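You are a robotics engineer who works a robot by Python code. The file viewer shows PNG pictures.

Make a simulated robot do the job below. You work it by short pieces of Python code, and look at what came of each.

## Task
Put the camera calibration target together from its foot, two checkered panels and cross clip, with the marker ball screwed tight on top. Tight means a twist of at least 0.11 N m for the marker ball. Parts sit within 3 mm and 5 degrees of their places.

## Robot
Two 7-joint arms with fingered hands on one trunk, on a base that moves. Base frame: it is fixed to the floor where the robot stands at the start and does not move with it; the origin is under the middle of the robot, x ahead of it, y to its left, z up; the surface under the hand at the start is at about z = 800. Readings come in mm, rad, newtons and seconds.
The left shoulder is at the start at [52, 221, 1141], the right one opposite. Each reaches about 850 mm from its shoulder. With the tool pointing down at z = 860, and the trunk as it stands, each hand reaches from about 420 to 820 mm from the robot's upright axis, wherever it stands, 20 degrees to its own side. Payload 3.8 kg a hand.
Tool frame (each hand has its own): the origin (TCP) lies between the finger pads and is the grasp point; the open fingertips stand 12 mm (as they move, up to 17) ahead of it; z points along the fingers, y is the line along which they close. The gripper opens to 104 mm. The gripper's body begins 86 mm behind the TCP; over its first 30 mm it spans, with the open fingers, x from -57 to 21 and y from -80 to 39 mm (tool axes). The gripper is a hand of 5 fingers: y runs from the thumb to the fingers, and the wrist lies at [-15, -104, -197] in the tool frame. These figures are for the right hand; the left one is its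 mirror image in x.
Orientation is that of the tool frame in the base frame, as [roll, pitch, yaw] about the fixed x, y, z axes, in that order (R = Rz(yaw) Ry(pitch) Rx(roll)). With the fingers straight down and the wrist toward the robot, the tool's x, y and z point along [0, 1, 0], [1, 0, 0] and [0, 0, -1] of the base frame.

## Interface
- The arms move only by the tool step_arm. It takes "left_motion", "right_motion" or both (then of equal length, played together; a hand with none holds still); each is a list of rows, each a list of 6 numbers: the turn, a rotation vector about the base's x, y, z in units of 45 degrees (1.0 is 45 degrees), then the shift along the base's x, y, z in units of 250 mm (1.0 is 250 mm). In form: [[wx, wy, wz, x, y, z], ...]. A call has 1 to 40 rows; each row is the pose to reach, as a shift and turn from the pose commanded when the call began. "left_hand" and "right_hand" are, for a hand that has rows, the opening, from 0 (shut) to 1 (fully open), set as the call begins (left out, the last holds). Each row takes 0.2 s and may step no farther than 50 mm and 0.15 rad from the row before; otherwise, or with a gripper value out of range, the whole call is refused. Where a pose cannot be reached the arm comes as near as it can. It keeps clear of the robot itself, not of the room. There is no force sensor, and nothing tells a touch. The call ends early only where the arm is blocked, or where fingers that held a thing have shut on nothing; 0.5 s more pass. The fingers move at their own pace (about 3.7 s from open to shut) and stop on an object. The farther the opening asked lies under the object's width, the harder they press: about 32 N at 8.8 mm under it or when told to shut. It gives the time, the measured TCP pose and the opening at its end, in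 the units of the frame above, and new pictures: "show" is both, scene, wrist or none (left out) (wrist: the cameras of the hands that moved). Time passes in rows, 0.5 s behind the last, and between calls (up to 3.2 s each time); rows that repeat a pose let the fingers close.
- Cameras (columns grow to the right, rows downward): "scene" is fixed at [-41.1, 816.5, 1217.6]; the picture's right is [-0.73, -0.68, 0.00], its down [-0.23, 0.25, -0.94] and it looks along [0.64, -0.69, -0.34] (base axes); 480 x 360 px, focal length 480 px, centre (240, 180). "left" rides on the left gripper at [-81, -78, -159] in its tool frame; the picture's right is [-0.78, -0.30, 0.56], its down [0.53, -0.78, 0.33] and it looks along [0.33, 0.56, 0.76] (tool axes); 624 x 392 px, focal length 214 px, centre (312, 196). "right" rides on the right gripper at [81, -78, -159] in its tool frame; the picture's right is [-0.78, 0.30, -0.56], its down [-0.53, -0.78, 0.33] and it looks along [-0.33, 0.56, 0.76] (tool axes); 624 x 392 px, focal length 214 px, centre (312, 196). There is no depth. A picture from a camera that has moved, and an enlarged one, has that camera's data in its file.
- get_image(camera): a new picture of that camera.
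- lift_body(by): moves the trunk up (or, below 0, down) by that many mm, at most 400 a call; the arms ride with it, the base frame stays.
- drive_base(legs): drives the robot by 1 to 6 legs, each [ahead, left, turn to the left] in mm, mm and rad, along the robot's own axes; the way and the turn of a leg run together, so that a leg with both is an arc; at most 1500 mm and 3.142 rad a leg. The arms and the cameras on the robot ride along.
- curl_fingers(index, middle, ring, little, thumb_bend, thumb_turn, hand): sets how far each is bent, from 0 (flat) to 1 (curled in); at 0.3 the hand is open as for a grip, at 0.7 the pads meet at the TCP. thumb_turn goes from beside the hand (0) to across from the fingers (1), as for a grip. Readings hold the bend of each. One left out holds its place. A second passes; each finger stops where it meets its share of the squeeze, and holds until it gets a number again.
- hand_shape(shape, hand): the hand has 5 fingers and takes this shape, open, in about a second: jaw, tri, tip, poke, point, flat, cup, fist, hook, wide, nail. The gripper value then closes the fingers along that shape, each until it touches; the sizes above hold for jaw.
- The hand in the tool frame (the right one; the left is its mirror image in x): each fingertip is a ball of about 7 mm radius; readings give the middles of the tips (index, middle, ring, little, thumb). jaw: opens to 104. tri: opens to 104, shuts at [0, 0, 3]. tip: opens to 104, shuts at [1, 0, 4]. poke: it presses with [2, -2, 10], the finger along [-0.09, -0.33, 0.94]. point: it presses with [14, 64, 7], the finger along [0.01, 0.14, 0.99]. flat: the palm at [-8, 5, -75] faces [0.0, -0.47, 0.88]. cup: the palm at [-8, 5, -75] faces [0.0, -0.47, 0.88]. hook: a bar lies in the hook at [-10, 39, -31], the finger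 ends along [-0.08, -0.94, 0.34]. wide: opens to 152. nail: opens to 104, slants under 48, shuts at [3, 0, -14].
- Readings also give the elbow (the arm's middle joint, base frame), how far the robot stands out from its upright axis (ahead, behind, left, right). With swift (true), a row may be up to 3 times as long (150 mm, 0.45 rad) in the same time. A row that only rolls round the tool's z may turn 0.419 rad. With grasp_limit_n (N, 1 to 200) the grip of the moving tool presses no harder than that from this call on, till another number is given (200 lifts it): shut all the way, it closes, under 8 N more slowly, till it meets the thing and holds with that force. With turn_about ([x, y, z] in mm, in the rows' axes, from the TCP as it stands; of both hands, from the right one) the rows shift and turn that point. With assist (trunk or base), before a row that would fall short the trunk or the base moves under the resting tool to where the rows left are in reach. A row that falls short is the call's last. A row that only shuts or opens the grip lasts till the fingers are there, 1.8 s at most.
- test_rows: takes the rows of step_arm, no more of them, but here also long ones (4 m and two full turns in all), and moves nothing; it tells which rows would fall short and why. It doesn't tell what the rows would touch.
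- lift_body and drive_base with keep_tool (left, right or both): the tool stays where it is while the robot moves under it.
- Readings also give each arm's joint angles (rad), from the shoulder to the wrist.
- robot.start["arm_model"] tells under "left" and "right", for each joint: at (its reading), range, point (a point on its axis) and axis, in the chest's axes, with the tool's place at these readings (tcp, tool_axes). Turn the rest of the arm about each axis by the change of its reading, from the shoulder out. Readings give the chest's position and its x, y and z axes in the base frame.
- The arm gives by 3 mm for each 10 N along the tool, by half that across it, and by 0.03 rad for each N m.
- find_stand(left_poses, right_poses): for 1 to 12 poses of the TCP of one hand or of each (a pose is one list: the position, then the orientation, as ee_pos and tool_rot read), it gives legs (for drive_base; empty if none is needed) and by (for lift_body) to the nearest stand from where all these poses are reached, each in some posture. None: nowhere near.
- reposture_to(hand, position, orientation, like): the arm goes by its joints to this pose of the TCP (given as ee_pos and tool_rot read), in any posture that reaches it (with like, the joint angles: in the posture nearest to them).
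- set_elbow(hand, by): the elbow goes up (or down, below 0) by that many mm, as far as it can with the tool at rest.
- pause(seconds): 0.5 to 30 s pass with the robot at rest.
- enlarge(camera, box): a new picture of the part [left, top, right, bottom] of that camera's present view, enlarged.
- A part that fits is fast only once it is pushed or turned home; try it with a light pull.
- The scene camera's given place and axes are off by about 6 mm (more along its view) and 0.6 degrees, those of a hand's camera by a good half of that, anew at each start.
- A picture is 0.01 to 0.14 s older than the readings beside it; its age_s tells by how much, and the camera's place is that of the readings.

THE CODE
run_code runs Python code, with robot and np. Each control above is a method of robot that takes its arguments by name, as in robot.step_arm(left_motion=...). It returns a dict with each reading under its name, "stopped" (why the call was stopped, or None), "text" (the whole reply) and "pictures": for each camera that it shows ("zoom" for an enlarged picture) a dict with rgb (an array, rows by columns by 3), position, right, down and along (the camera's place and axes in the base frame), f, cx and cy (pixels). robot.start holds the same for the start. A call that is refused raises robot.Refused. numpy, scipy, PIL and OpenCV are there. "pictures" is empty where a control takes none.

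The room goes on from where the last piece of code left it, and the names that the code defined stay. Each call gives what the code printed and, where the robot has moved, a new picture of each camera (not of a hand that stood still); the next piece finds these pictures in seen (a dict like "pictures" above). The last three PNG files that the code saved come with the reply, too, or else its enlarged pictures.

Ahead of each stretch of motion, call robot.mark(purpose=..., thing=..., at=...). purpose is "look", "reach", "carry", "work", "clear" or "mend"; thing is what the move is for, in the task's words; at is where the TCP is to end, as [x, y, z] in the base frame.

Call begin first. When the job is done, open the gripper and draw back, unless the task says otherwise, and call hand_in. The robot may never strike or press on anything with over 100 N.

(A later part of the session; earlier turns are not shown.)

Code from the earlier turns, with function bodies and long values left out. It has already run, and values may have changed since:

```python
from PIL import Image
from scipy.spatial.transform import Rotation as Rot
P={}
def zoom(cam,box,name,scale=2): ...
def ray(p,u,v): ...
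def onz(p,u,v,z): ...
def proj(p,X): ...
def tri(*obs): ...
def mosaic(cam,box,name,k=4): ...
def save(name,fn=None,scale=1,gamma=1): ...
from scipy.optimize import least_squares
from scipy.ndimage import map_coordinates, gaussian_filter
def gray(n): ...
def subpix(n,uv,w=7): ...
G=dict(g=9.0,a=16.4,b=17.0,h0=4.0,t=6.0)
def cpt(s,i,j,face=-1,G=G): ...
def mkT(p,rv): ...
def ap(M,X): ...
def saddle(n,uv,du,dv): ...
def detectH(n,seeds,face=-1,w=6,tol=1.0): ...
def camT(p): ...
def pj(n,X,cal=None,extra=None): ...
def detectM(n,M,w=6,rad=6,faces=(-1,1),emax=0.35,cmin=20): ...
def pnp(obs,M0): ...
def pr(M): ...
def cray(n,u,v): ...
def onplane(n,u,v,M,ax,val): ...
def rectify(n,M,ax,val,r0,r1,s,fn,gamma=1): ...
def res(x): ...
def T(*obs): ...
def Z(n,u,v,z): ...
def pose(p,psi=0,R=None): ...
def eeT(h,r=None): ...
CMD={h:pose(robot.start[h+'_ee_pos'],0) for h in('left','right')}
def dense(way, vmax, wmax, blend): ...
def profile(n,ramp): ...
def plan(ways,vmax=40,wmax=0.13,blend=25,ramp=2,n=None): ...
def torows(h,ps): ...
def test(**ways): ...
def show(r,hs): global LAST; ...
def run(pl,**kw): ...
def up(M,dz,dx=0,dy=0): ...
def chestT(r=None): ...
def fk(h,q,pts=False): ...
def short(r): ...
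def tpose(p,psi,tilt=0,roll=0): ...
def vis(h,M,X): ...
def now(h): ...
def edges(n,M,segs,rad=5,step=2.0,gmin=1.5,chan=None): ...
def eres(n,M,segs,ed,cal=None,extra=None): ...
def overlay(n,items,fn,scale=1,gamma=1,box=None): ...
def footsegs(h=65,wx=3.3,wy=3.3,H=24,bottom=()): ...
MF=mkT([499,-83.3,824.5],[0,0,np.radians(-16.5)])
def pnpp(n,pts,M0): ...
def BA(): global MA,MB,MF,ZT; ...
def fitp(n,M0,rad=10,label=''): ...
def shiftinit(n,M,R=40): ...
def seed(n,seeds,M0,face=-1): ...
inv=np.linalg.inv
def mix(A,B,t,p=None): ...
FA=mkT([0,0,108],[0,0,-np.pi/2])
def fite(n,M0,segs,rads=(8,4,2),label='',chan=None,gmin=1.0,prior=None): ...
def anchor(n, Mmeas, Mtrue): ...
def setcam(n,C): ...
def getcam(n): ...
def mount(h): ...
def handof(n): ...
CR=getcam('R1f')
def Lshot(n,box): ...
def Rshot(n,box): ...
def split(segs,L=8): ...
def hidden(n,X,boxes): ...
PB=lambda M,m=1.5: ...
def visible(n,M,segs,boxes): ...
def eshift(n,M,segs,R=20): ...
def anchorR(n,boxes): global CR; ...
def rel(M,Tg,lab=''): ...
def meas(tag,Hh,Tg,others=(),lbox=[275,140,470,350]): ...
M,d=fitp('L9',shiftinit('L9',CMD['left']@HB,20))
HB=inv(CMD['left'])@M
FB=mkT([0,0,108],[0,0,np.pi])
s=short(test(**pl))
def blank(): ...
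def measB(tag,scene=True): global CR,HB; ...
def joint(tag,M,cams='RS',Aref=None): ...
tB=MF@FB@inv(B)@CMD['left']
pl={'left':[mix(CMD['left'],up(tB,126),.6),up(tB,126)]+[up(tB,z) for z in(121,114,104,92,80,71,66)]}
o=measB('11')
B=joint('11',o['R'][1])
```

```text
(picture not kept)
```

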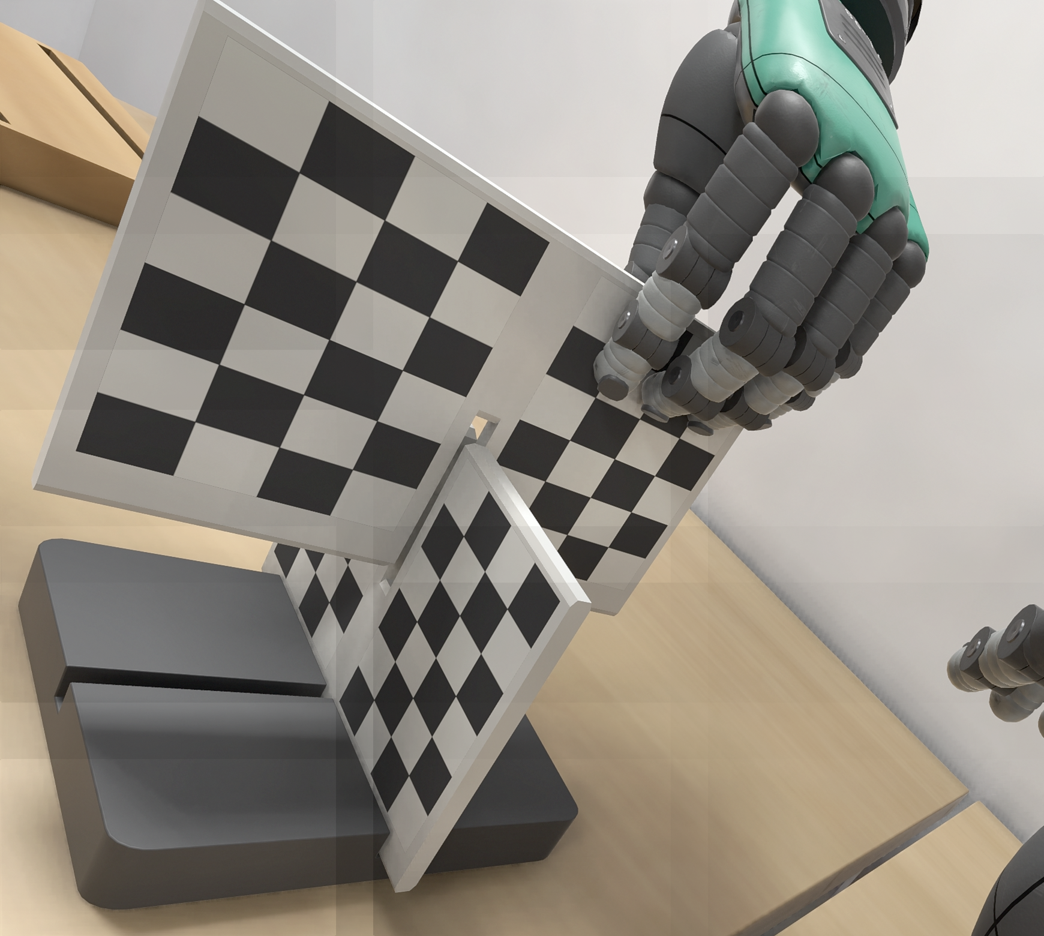

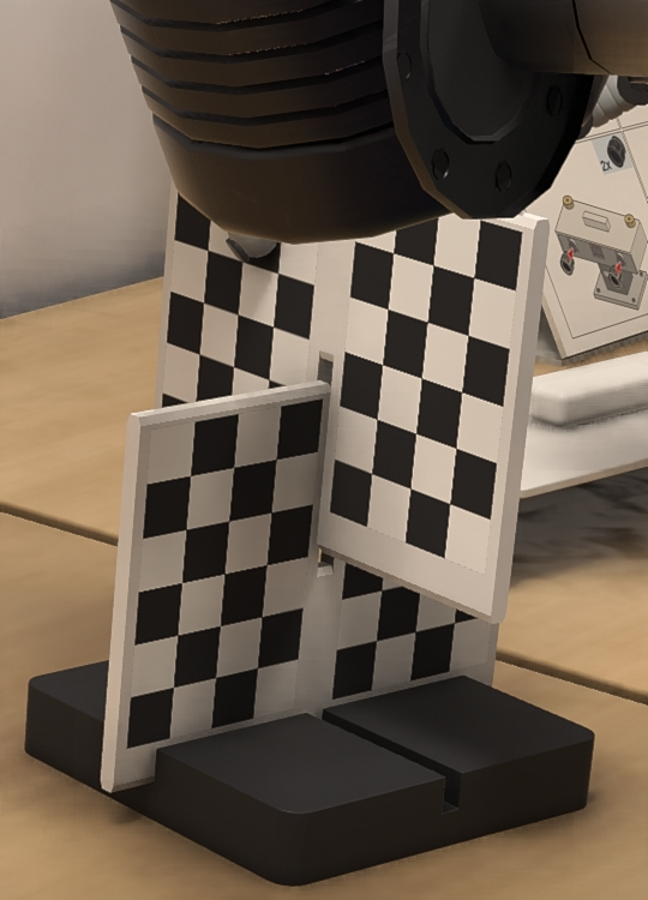

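```python
B=mix(o['R'][1],o['S'][1],.25)
tB=MF@FB@mkT([0.3,0,0.6],[0,0,0])@inv(B)@CMD['left'];print(pr(tB))
r=run({'left':[up(tB,z) for z in(65,63,61,59,57,54)]})
o=measB('12');blank();save('R12',gamma=.7,scale=.6);save('S12',scale=1.0)
```

```text
[530.89 -91.76 908.51] [172.78   3.28 -25.8 ]
rows 6 t 33.5 stopped None
left [530.3 -92.  965.5] [172.86   3.38 -26.13] err [-0.59 -0.24  2.99] [ 0.12  0.06 -0.34] w 0.0 
  q [1.539, 0.016, -1.119, 0.791, 1.878, -1.578, -1.236] elbow [343.5, 195.1, 1102.1]
 L12 23 [500.8  -80.87 986.93] [  0.21  -0.93 164.23] 0.041
in hand [-33.18   6.1  -21.97] [173.65  -3.54 170.33]
foot R12 213 [497.92 -83.27 824.28] [  0.03  -0.01 -14.92] med 0.176
A R12 16 [495.85 -82.7  932.87] [   0.86    0.04 -104.9 ] 0.051
B R12 21 [497.99 -82.95 988.31] [  0.08  -0.79 163.96] 0.074
A S12 5 [497.1  -77.84 934.53] [   1.2    -0.73 -100.15] 0.127
B S12 17 [499.04 -82.8  987.64] [  0.05  -0.95 163.96] 0.15
B Lcmd top [-2.19 -3.   54.7 ] [ 0.21 -0.93 -0.85] bottom [[-65.22, -1.64, -66.34], [-0.24, -2.6, -65.28], [64.75, -3.56, -64.23]]
A R top [ 0.04 -2.13  0.63] [0.86 0.04 0.02] bottom [[-65.05, -0.34, -119.3], [-0.05, -0.32, -119.35], [64.95, -0.29, -119.4]]
B R top [-0.02 -0.27 56.08] [ 0.08 -0.79 -1.12] bottom [[-63.34, 1.13, -64.8], [1.65, -0.14, -63.91], [66.63, -1.41, -63.01]]
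A S top [-4.97 -2.17  2.3 ] [ 1.2  -0.73  4.77] bottom [[-68.44, -4.95, -118.49], [-3.67, 0.46, -117.66], [61.1, 5.86, -116.84]]
B S top [-0.99 -0.69 55.41] [ 0.05 -0.95 -1.12] bottom [[-63.97, 0.65, -65.65], [1.01, -0.62, -64.58], [65.99, -1.89, -63.5]]
at 33 s; pictures: scene, left, a.png, R12.png, S12.png
```

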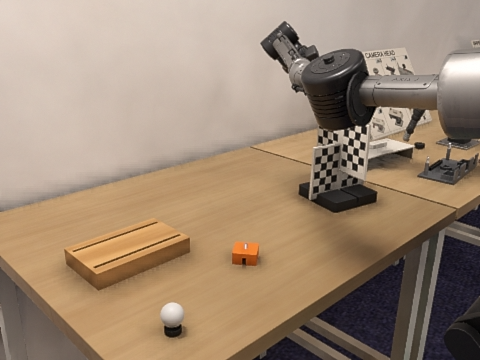

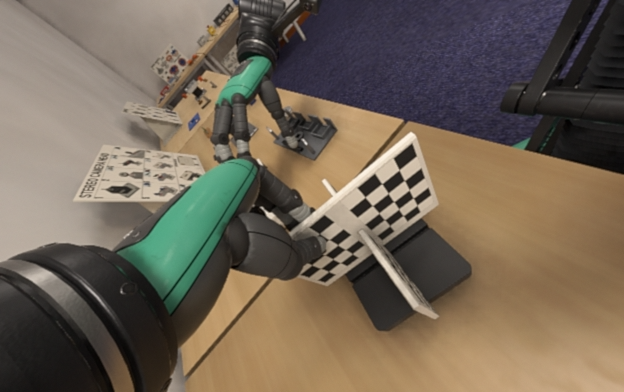

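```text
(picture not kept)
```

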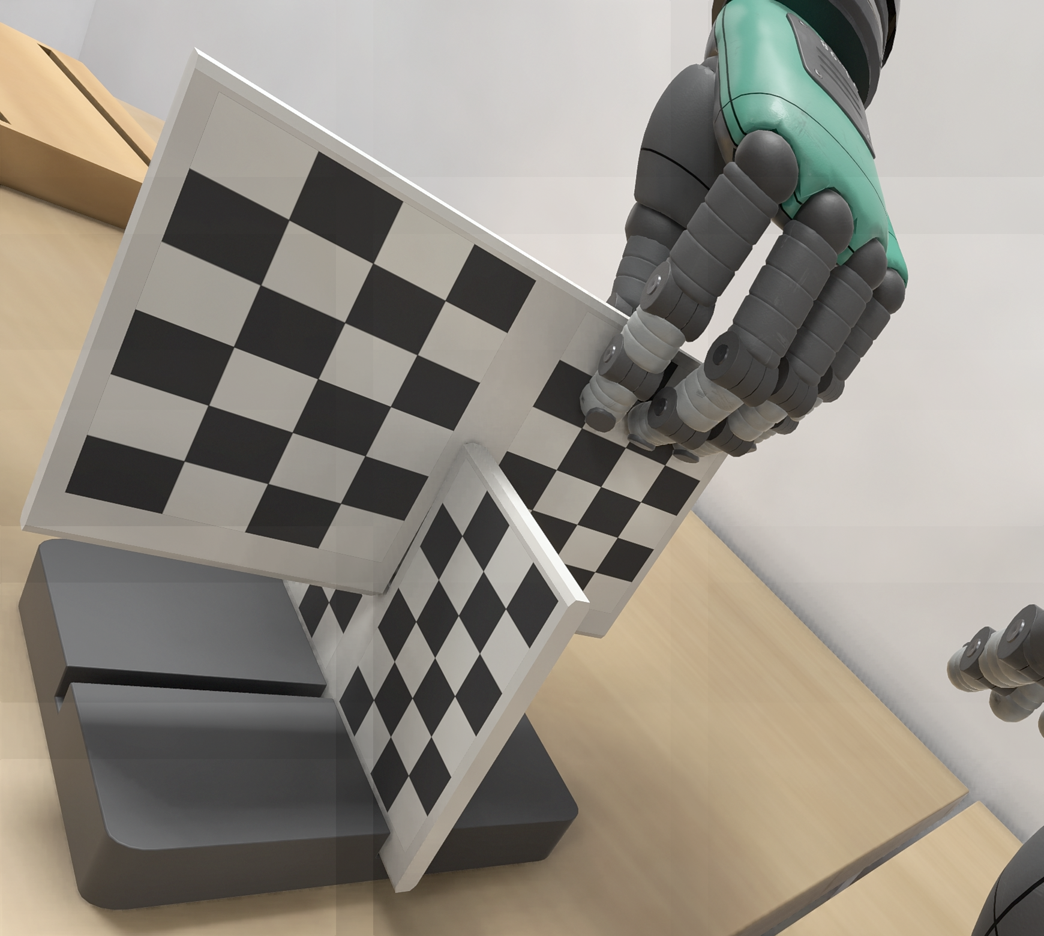

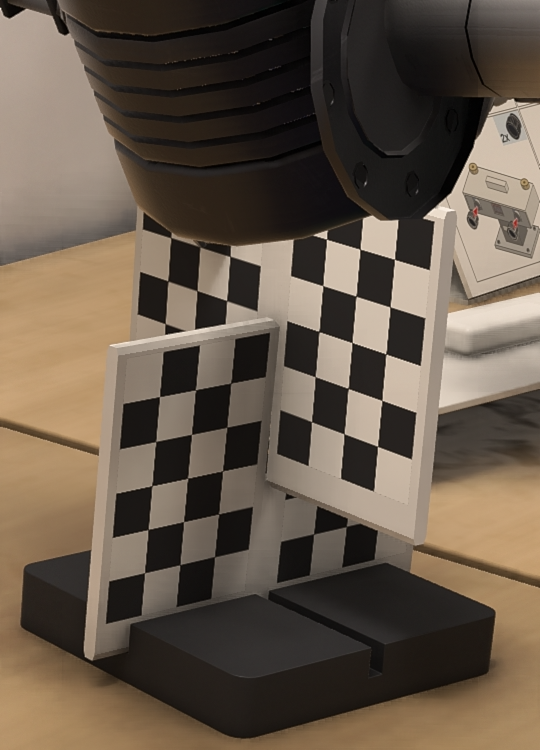

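```python
B=mix(o['R'][1],o['S'][1],.2)
tB=MF@FB@mkT([0.3,0,0.6],[0,0,0])@inv(B)@CMD['left'];tB[2,3]+=1.0;print(pr(tB))
r=run({'left':[up(tB,z) for z in(52,48,42,35,28,22,17.5,15)]})
o=measB('13');blank();save('R13',gamma=.7,scale=.6);save('L13',scale=.8)
```

```text
[530.84 -91.39 908.65] [172.99   2.48 -24.67]
rows 8 t 35.3 stopped None
left [530.8 -90.7 923.8] [173.15   2.69 -24.64] err [-0.04  0.69  0.15] [0.24 0.13 0.02] w 0.0 
  q [1.463, 0.047, -1.129, 0.848, 1.834, -1.508, -1.243] elbow [338.5, 211.4, 1077.0]
 L13 23 [500.55 -80.58 947.58] [  0.17  -0.28 165.15] 0.041
in hand [-33.04   5.54 -22.01] [173.67  -3.34 170.51]
foot R13 155 [497.93 -82.84 824.12] [  0.12  -0.22 -14.93] med 0.126
A R13 15 [496.09 -83.16 932.97] [   0.58   -0.09 -104.94] 0.053
B R13 15 [497.76 -83.17 948.95] [  0.07  -0.4  165.26] 0.065
A S13 5 [500.1  -82.21 932.8 ] [  0.67  -0.33 -99.44] 0.151
B S13 7 [498.01 -83.03 948.22] [ -0.04  -0.63 164.57] 0.122
B Lcmd top [-1.88 -3.22 15.34] [ 0.17 -0.28  0.07] bottom [[-66.29, -2.93, -104.97], [-1.29, -2.85, -104.65], [63.71, -2.78, -104.34]]
A R top [ 0.43 -1.78  0.74] [ 0.58 -0.09 -0.02] bottom [[-64.38, -0.54, -119.36], [0.62, -0.56, -119.25], [65.62, -0.59, -119.14]]
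B R top [ 0.16  0.   16.71] [ 0.07 -0.4   0.18] bottom [[-64.0, -0.06, -103.74], [1.0, 0.15, -103.28], [66.0, 0.35, -102.83]]
A S top [-1.53  1.86  0.57] [ 0.67 -0.33  5.48] bottom [[-65.68, -2.87, -119.79], [-0.97, 3.33, -119.42], [63.73, 9.53, -119.05]]
B S top [-0.05 -0.2  15.98] [-0.04 -0.63 -0.51] bottom [[-63.74, 0.29, -104.72], [1.26, -0.29, -104.01], [66.25, -0.87, -103.3]]
at 35 s; pictures: scene, left, a.png, R13.png, L13.png
```

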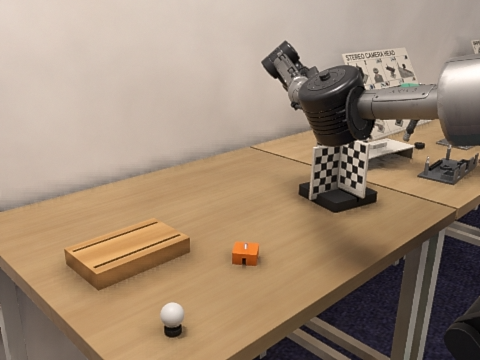

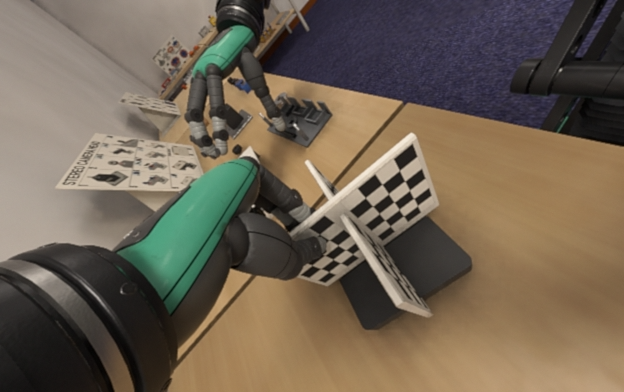

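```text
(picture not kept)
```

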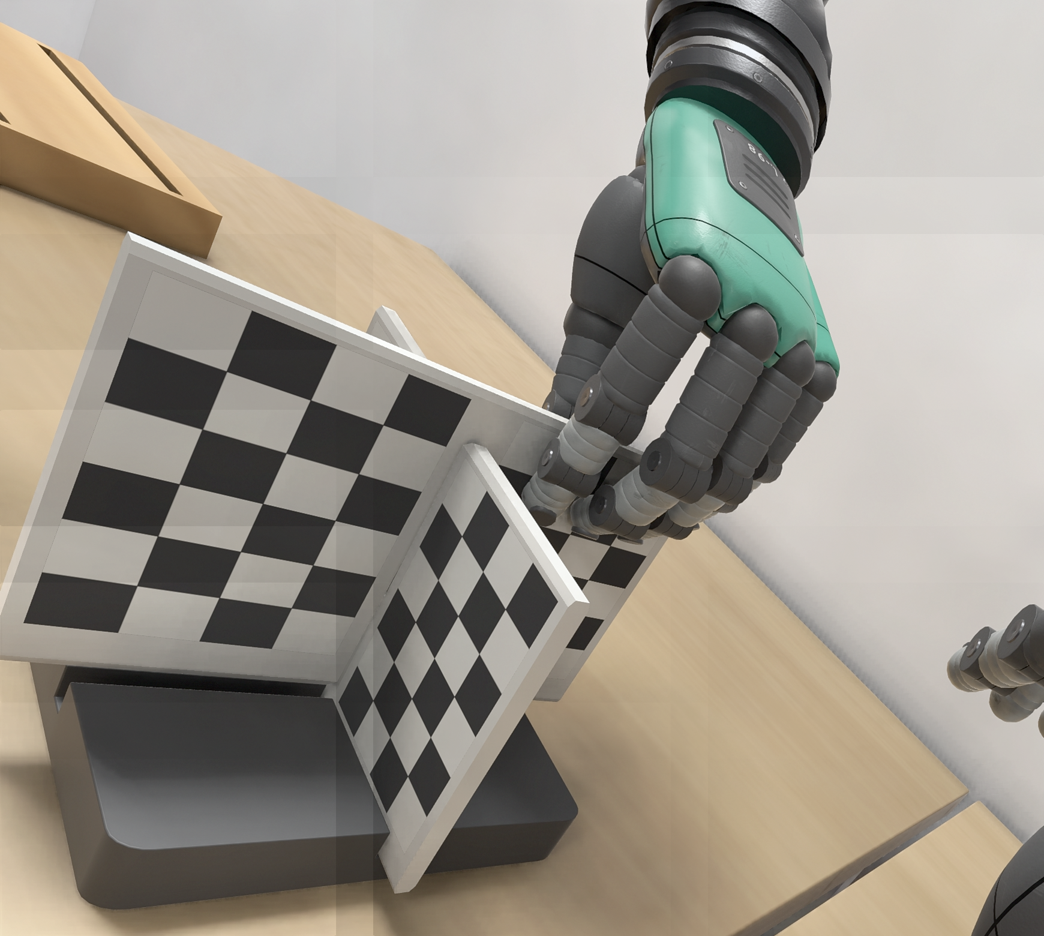

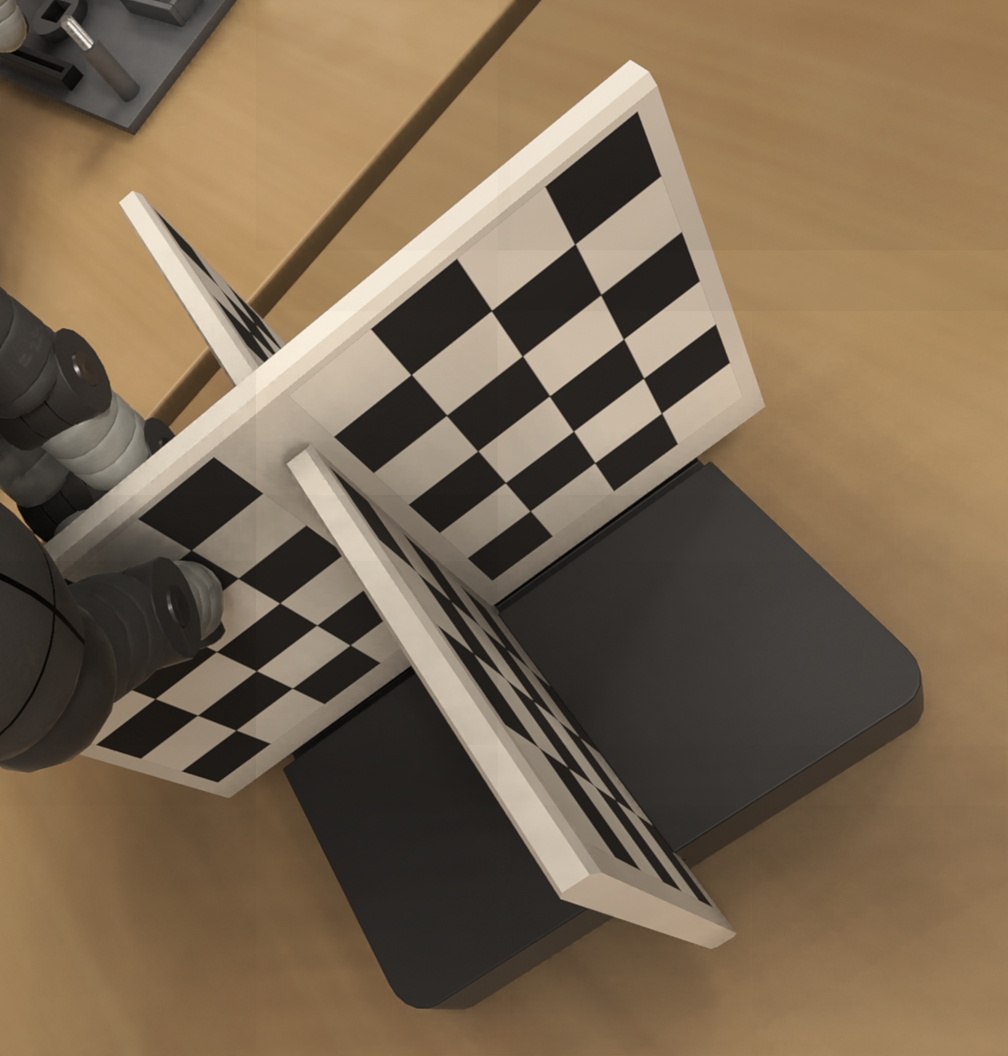

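```python
d=(MF@FB)[:3,:3]@np.array([-0.4,0,0]);tB=up(CMD['left'],-16,d[0],d[1])
robot.mark(purpose='work',thing='checkered panel with the slot below',at=up(tB,-1.5)[:3,3].round(1).tolist())
r=run({'left':[up(tB,z) for z in(14,12,10,8,5.5,3,0.5,-1.5)]})
o=measB('14',scene=False);blank();save('R14',gamma=.7,scale=.6);save('L14',scale=.8)
```

```text
rows 8 t 37.3 stopped None
left [530.2 -92.1 909.7] [173.09   2.64 -24.64] err [-1.03 -0.6   3.55] [0.16 0.1  0.02] w 0.0 
  q [1.454, 0.044, -1.169, 0.824, 1.857, -1.48, -1.276] elbow [338.4, 205.2, 1072.1]
 L14 22 [500.84 -80.24 930.29] [  0.78  -0.24 164.94] 0.038
in hand [-33.32   5.2  -22.25] [174.27  -3.35 170.72]
foot R14 110 [498.24 -83.66 824.61] [  0.38   0.36 -14.77] med 0.067
A R14 15 [497.47 -81.62 932.2 ] [   0.2    -0.47 -105.09] 0.064
B R14 15 [498.19 -81.49 932.53] [  1.09  -0.02 164.93] 0.078
B Lcmd top [-2.07 -3.63 -1.94] [ 0.78 -0.24 -0.14] bottom [[-66.56, -1.84, -122.2], [-1.56, -1.99, -121.93], [63.44, -2.15, -121.66]]
A R top [-1.42 -0.83 -0.03] [ 0.2  -0.47 -0.17] bottom [[-65.43, -0.22, -120.56], [-0.43, -0.41, -120.02], [64.57, -0.6, -119.49]]
B R top [ 0.17 -1.73  0.3 ] [ 1.09 -0.02 -0.15] bottom [[-64.78, 0.73, -119.7], [0.22, 0.55, -119.68], [65.22, 0.38, -119.66]]
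at 37 s; pictures: scene, left, a.png, R14.png, L14.png
```

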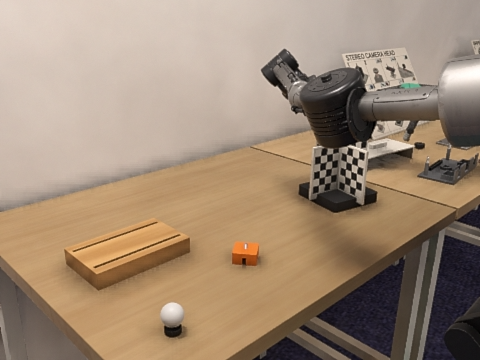

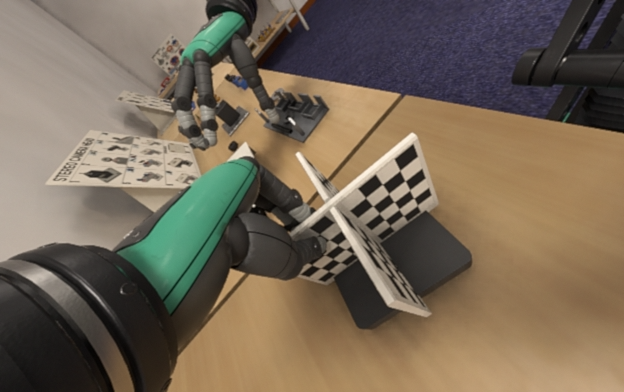

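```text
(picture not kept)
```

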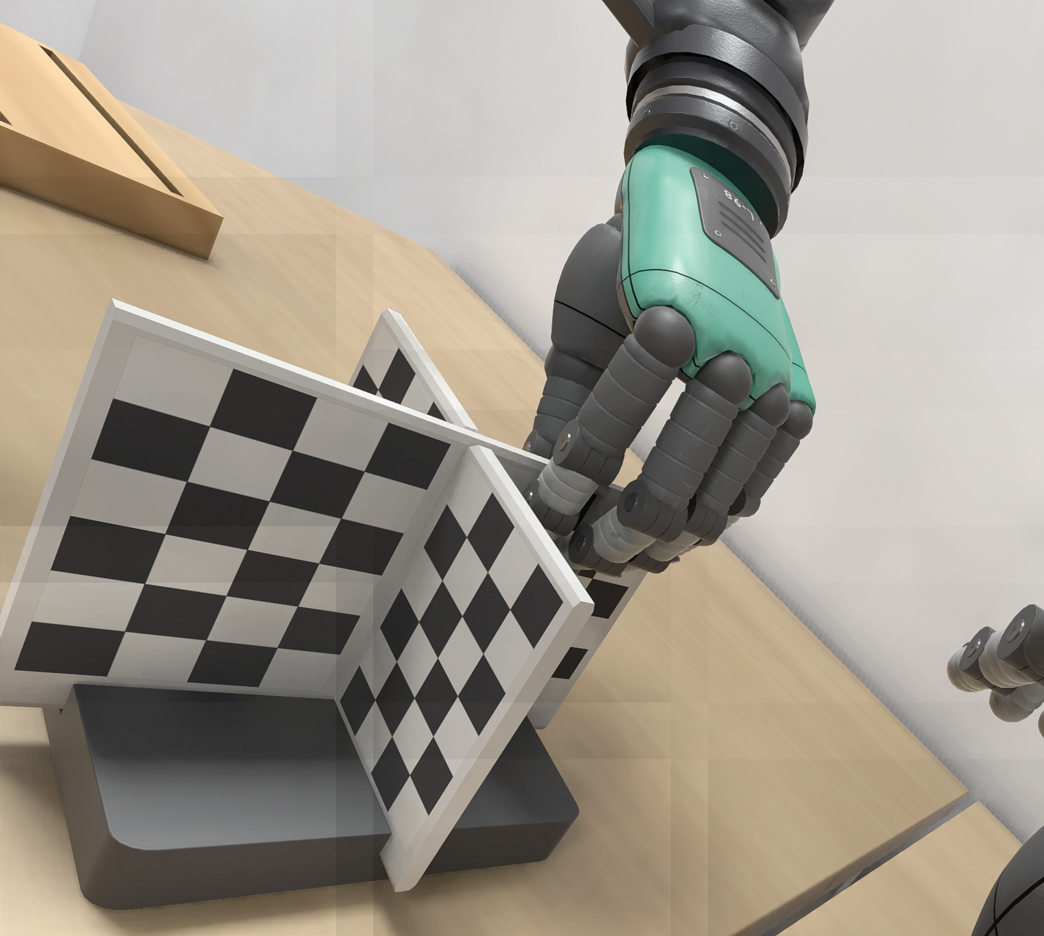

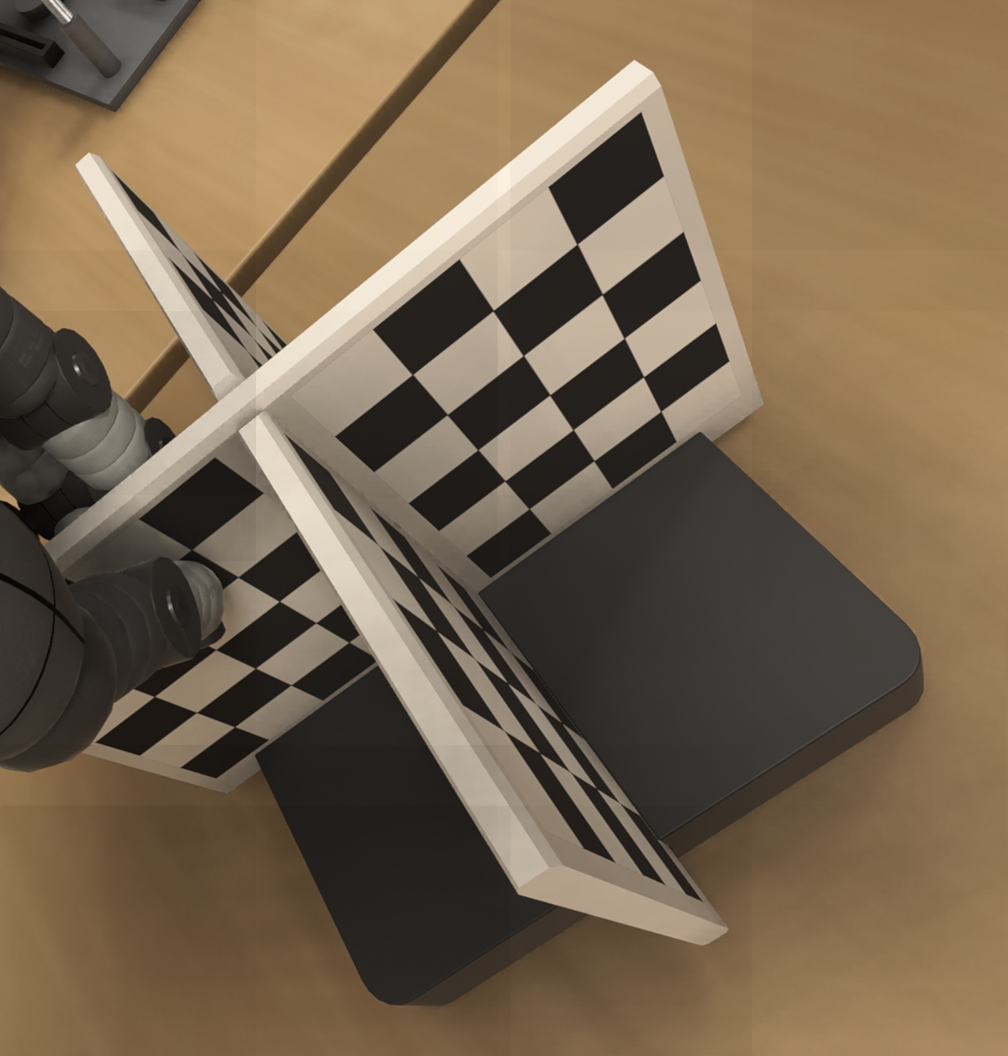

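```python
def clipsegs(n,M,h=22,H=22,w=3.4,D=8,r=4.0,stud=0):
    cp=ap(inv(M),getcam(n)[:3,3]);s=[]
    for k in range(4):
        R=Rot.from_euler('z',90*k,degrees=True).as_matrix();c=R.T@cp;l=[([h,-h+r,0],[h,h-r,0])]
        if c[0]>h+0.08*np.linalg.norm(c):
            l+=[([h,-h+r,-H],[h,-w-1,-H]),([h,w+1,-H],[h,h-r,-H]),([h,-w,-D-1],[h,-w,-H+1]),([h,w,-D-1],[h,w,-H+1]),([h,-w+.7,-D],[h,w-.7,-D])]
        s+=[(R@a,R@b) for a,b in l]
    return s
def circ(r,z,m=24): 
    a=np.linspace(0,2*np.pi,m+1);p=np.c_[r*np.cos(a),r*np.sin(a),np.full(m+1,z)];return list(zip(p[:-1],p[1:]))
def edges(n,M,segs,rad=5,step=2.0,gmin=1.5,chan=None):
    im=np.asarray(P[n]['rgb']);out=[];Hh,Ww=im.shape[:2]
    if 'ch' not in P[n]: P[n]['ch']=[im[...,k].astype(np.float32) for k in range(3)]
    for si,(a,b) in enumerate(segs):
        a=np.array(a,float);b=np.array(b,float);m=max(2,int(np.linalg.norm(b-a)/step))
        for t in (np.arange(m)+.5)/m:
            X=a+t*(b-a);uv,u2=pj(n,ap(M,[X,X+(b-a)*1e-3]));tn=u2-uv;tn/=np.linalg.norm(tn);nr=np.array([-tn[1],tn[0]])
            if not(rad+4<uv[0]<Ww-rad-4 and rad+4<uv[1]<Hh-rad-4): continue
            s=np.arange(-rad-3,rad+3.01,.25)
            pts=uv[None,None]+s[:,None,None]*nr+np.arange(-2,2.1,1)[None,:,None]*tn-0.5
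            dg=np.sqrt(sum((gaussian_filter(map_coordinates(g,[pts[...,1],pts[...,0]],order=1,mode='nearest').mean(1),3.5,order=1)*4)**2 for g in P[n]['ch'])/3);dg[:12]=0;dg[-12:]=0
            i=int(dg.argmax())
            if dg[i]<gmin or i<=12 or i>=len(s)-13: continue
            o=s[i]+.25*.5*(dg[i-1]-dg[i+1])/(dg[i-1]-2*dg[i]+dg[i+1])
            out.append((si,t,uv+o*nr))
    return out
def fitm(ns,M0,segf,rads=(8,4,2),prior=None,label=''):
    M=M0
    for rad in rads:
        D=[(n,segf(n,M)) for n in ns];D=[(n,s,edges(n,M,s,rad)) for n,s in D]
        def res(x):
            N=M@mkT(x[:3],x[3:6]);r=np.concatenate([eres(n,N,s,e) for n,s,e in D]);r=r/np.sqrt(np.sqrt(1+(r/.3)**2))
            if prior is None: return r
            Q=inv(M0)@N;return np.r_[r,np.r_[Q[:3,3],Rot.from_matrix(Q[:3,:3]).as_rotvec()]/prior]
        r=least_squares(res,np.zeros(6),x_scale=[1,1,1,.01,.01,.01]);M=M@mkT(r.x[:3],r.x[3:])
    print(label,ns,[len(e) for n,s,e in D],pr(M),'med',np.median(abs(r.fun)).round(3));return M
MC0=mkT(T(('S0_clip',495,203),('L0_clip',633,338))[0],[0,0,np.radians(36.9)]);print(MC0[:3,3]);MC0[2,3]=ZT+22
MC=fitm(['L0c','S0c'],MC0,clipsegs)
it=lambda n,M:[(M,clipsegs(n,M)+circ(3,0)+circ(2,9),'blue')]
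overlay('L0c',it('L0c',MC),'a',3);overlay('S0c',it('S0c',MC),'b',4)
print('ball',T(('S0_ball',485,287),('L0_ball',585,399)))
```

```text
[455.822 271.566 831.208]
 ['L0c', 'S0c'] [70, 77] [456.63 270.62 821.07] [ 0.71  5.   33.16] med 0.462
ball (array([390.979, 485.292, 828.21 ]), array([0.105, 0.105]))
at 37 s; pictures: a.png, b.png
```

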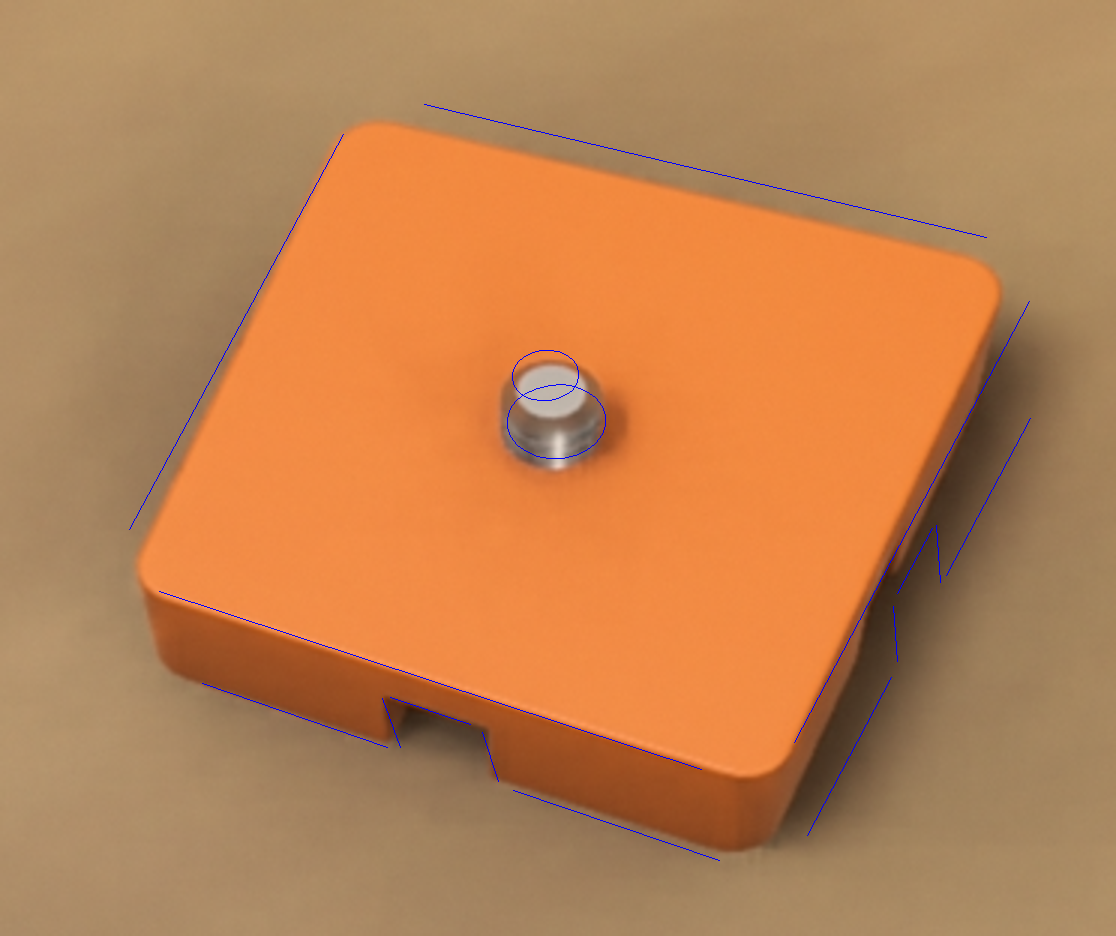

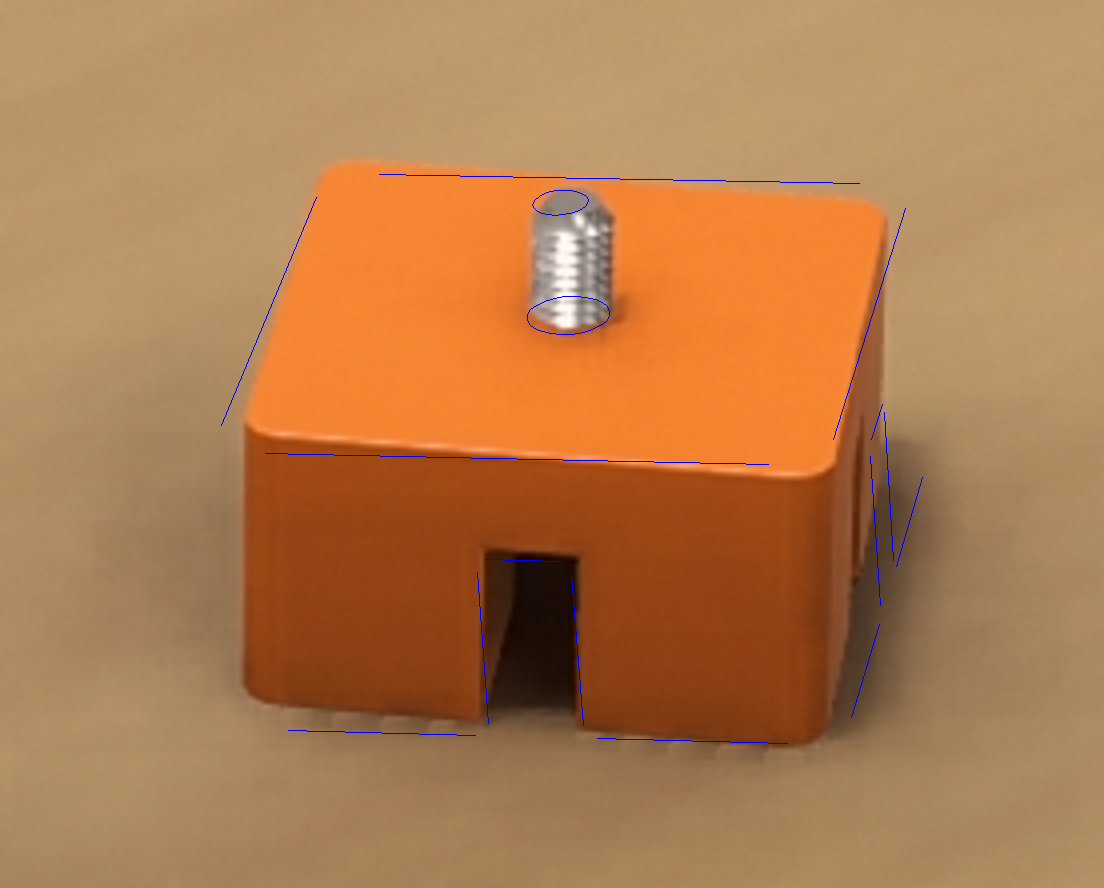

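```python
clipsegs.__defaults__=(21,22,3.4,7.8,4.0,0)
MC=fitm(['L0c','S0c'],MC0,clipsegs,(6,3,2),prior=np.r_[3,3,3,.01,.01,.05])
overlay('L0c',it('L0c',MC),'a',3);overlay('S0c',it('S0c',MC),'b',4)
```

```text
['L0c', 'S0c'] [93, 93] [455.87 271.53 821.75] [-0.11  0.05 35.7 ] med 0.278
at 37 s; pictures: a.png, b.png
```

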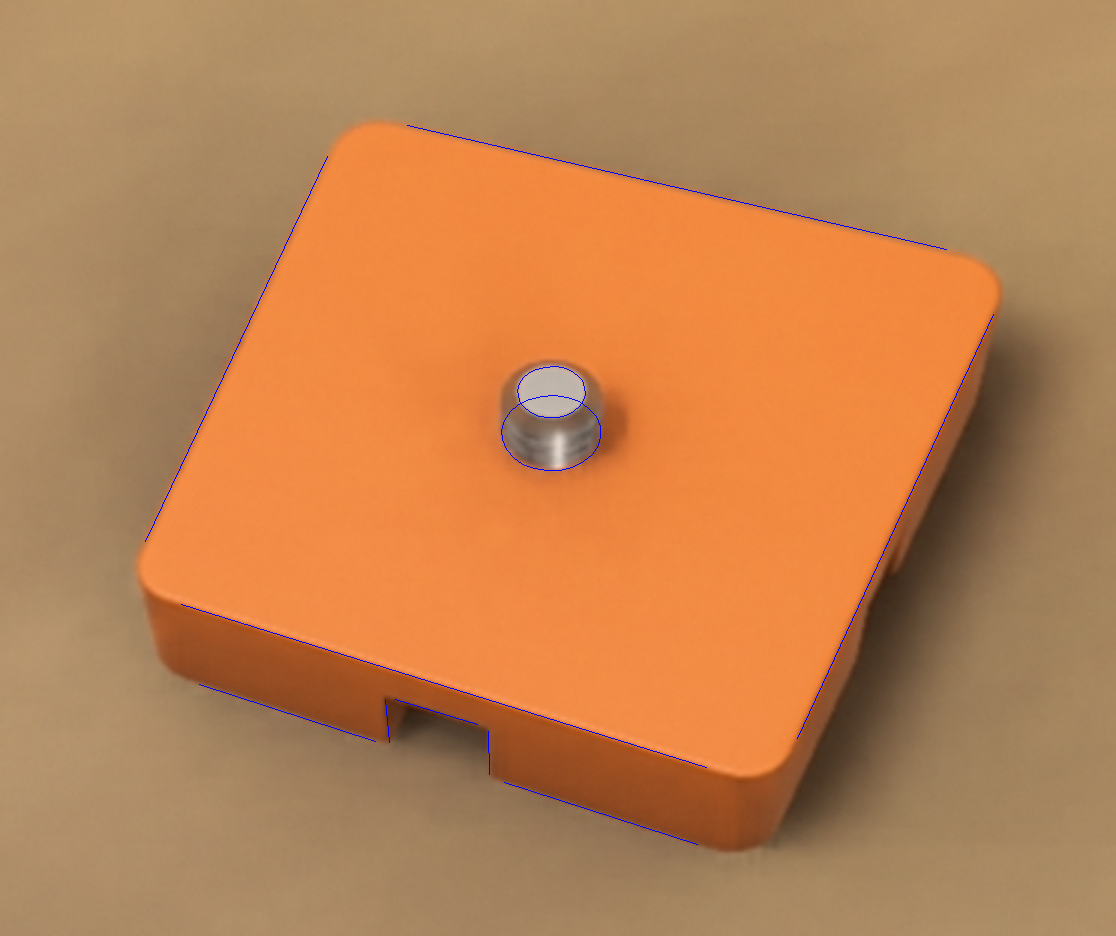

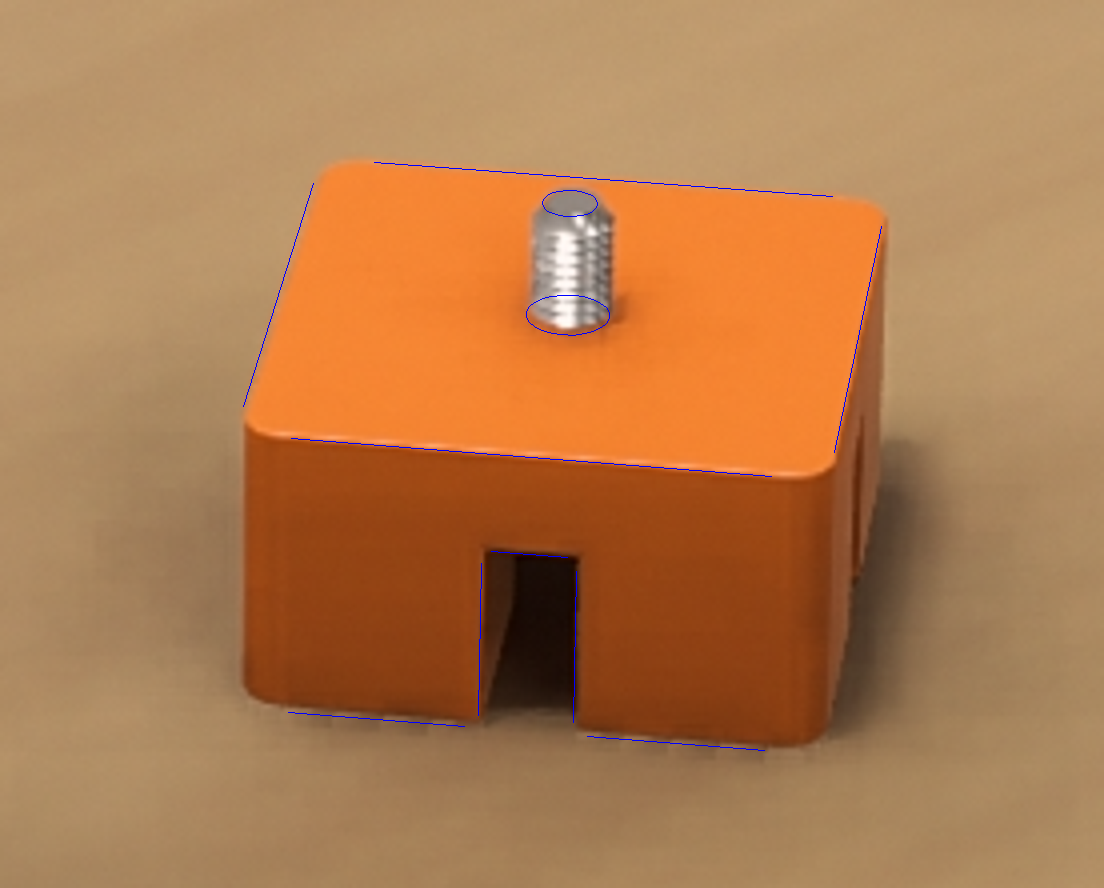

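```python
TRUE=[]
c=CMD['left']
robot.mark(purpose='clear',thing='checkered panel with the slot below',at=up(c,70)[:3,3].round(1).tolist())
r=run({'left':[c]},left_hand=0.22)
gC=pose([456.5,271.0,820.5],-54.3)
pl=plan({'left':[up(c,75),mix(c,gC,.45,[495,90,975]),up(gC,50)]},vmax=40,blend=32,ramp=4)
print(np.array([p[:3,3] for p in pl['left']]).round().tolist())
s=short(test(**pl));print(s)
if not s:
    robot.mark(purpose='reach',thing='cross clip',at=gC[:3,3].round(1).tolist())
    r=run(pl)
    r=robot.hand_shape(shape='tri',hand='left');show(r,['left']);print(r['left_fingertips'],r['left_bend'])
```

```text
rows 1 t 38.9 stopped None
left [531.  -92.1 908. ] [173.32   2.75 -24.52] err [-0.23 -0.6   1.85] [0.42 0.11 0.13] w 22.9 
  q [1.454, 0.042, -1.169, 0.82, 1.857, -1.482, -1.278] elbow [340.4, 206.9, 1076.5]
[[531.0, -91.0, 911.0], [531.0, -91.0, 925.0], [531.0, -91.0, 949.0], [528.0, -77.0, 977.0], [521.0, -40.0, 979.0], [513.0, -3.0, 978.0], [506.0, 35.0, 977.0], [499.0, 72.0, 975.0], [491.0, 108.0, 964.0], [484.0, 141.0, 946.0], [477.0, 173.0, 927.0], [470.0, 206.0, 908.0], [464.0, 234.0, 892.0], [460.0, 255.0, 880.0], [457.0, 267.0, 873.0], [456.0, 271.0, 870.0]]
[]
rows 16 t 42.4 stopped None
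left [455.8 270.9 871.2] [-179.97   -0.06   35.52] err [-0.7 -0.1  0.7] [ 0.06 -0.03 -0.18] w 22.7 
  q [1.014, 1.429, -1.035, 1.981, 1.742, -0.881, -0.546] elbow [112.7, 503.5, 1109.6]
t 43.3 stopped None
left [455.8 270.6 871.3] [-179.91   -0.06   35.52] err [-0.7 -0.4  0.8] [ 0.11  0.01 -0.18] w 95.4 
  q [1.016, 1.428, -1.035, 1.983, 1.74, -0.881, -0.546] elbow [112.7, 503.5, 1109.6]
[[-8.2, 54.0, 3.6], [9.4, 57.5, 3.7], [25.0, -7.7, -51.0], [35.9, -7.7, -58.1], [0.2, -59.0, 1.1]] [0.32, 0.31, 0.92, 0.93, 0.36, 0.98]
at 43 s; pictures: scene, left
```

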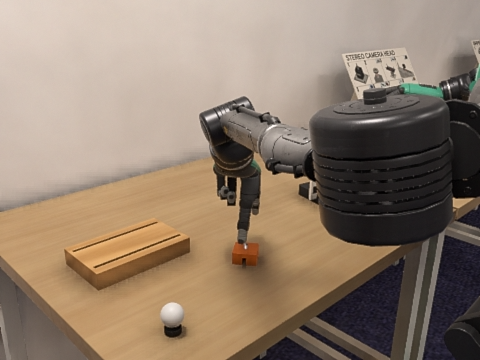

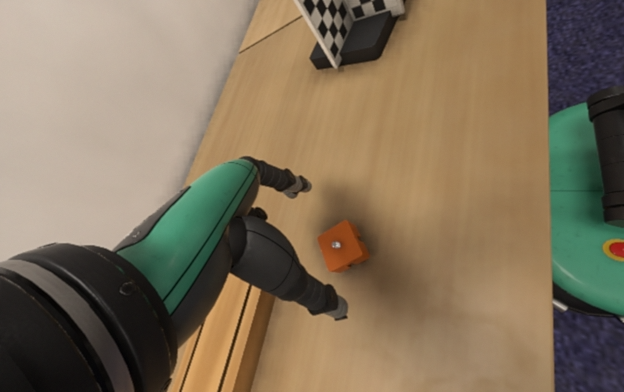

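```python
def cross(n,MX,rad=8):
    # pose of the foot frame as told by the checker corners of both panels together
    ds=[detectM(n,shiftinit(n,MX@F,rad),rad=5) for F in(FA,FB)]
    for it_ in range(2):
        X=np.vstack([ap(F,np.array([cpt(*k) for k in d]).reshape(-1,3)) for F,d in zip((FA,FB),ds)]);U=np.vstack([np.array(list(d.values())).reshape(-1,2) for d in ds])
        r=least_squares(lambda x:(pj(n,ap(MX@mkT(x[:3],x[3:]),X))-U).ravel(),np.zeros(6),loss='cauchy',f_scale=1,x_scale=[1,1,1,.01,.01,.01]);MX=MX@mkT(r.x[:3],r.x[3:])
        ds=[{k:v for k,v in detectM(n,MX@F,rad=3).items() if not hidden(n,ap(MX@F,cpt(*k)),[PB(MX@F2,1)])} for F,F2 in((FA,FB),(FB,FA))]
    print('cross',n,[len(d) for d in ds],pr(MX),np.median(abs(r.fun)).round(3));return MX,ds
Lshot('L15',[300,205,404,290]);Lshot('L15x',[290,0,410,80]);Rshot('R15',[40,50,240,260])
MC1=fitm(['L15'],eshift('L15',MC,clipsegs('L15',MC),16),clipsegs,(5,3,2),prior=np.r_[3,3,3,.003,.003,.05])
MX,ds=cross('R15',MF)
for F,d in zip((FA,FB),ds): rel(pnp([('R15',d)],MX@F)[0],MF@F)
MXl,dsl=cross('L15x',MF,14)
overlay('L15',it('L15',MC1),'a',2);save('R15',gamma=.7,scale=.7);save('L15x')
```

```text
['L15'] [120] [456.43 272.06 821.9 ] [-0.19 -0.06 35.77] med 0.185
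cross R15 [15, 17] [498.12 -83.01 823.85] [ -0.91  -0.31 -15.45] 0.481
 top [-1.09 -1.12  0.25] [ 0.3  -0.45 -0.06] bottom [[-65.14, -0.43, -120.26], [-0.14, -0.5, -119.74], [64.86, -0.57, -119.23]]
 top [ 0.81 -1.44  0.28] [1.11 0.29 0.02] bottom [[-64.79, 0.87, -119.37], [0.21, 0.89, -119.7], [65.21, 0.91, -120.03]]
cross L15x [9, 1] [499.95 -81.2  825.86] [ -0.21  -0.01 -14.55] 0.138
at 44 s; pictures: a.png, R15.png, L15x.png
```

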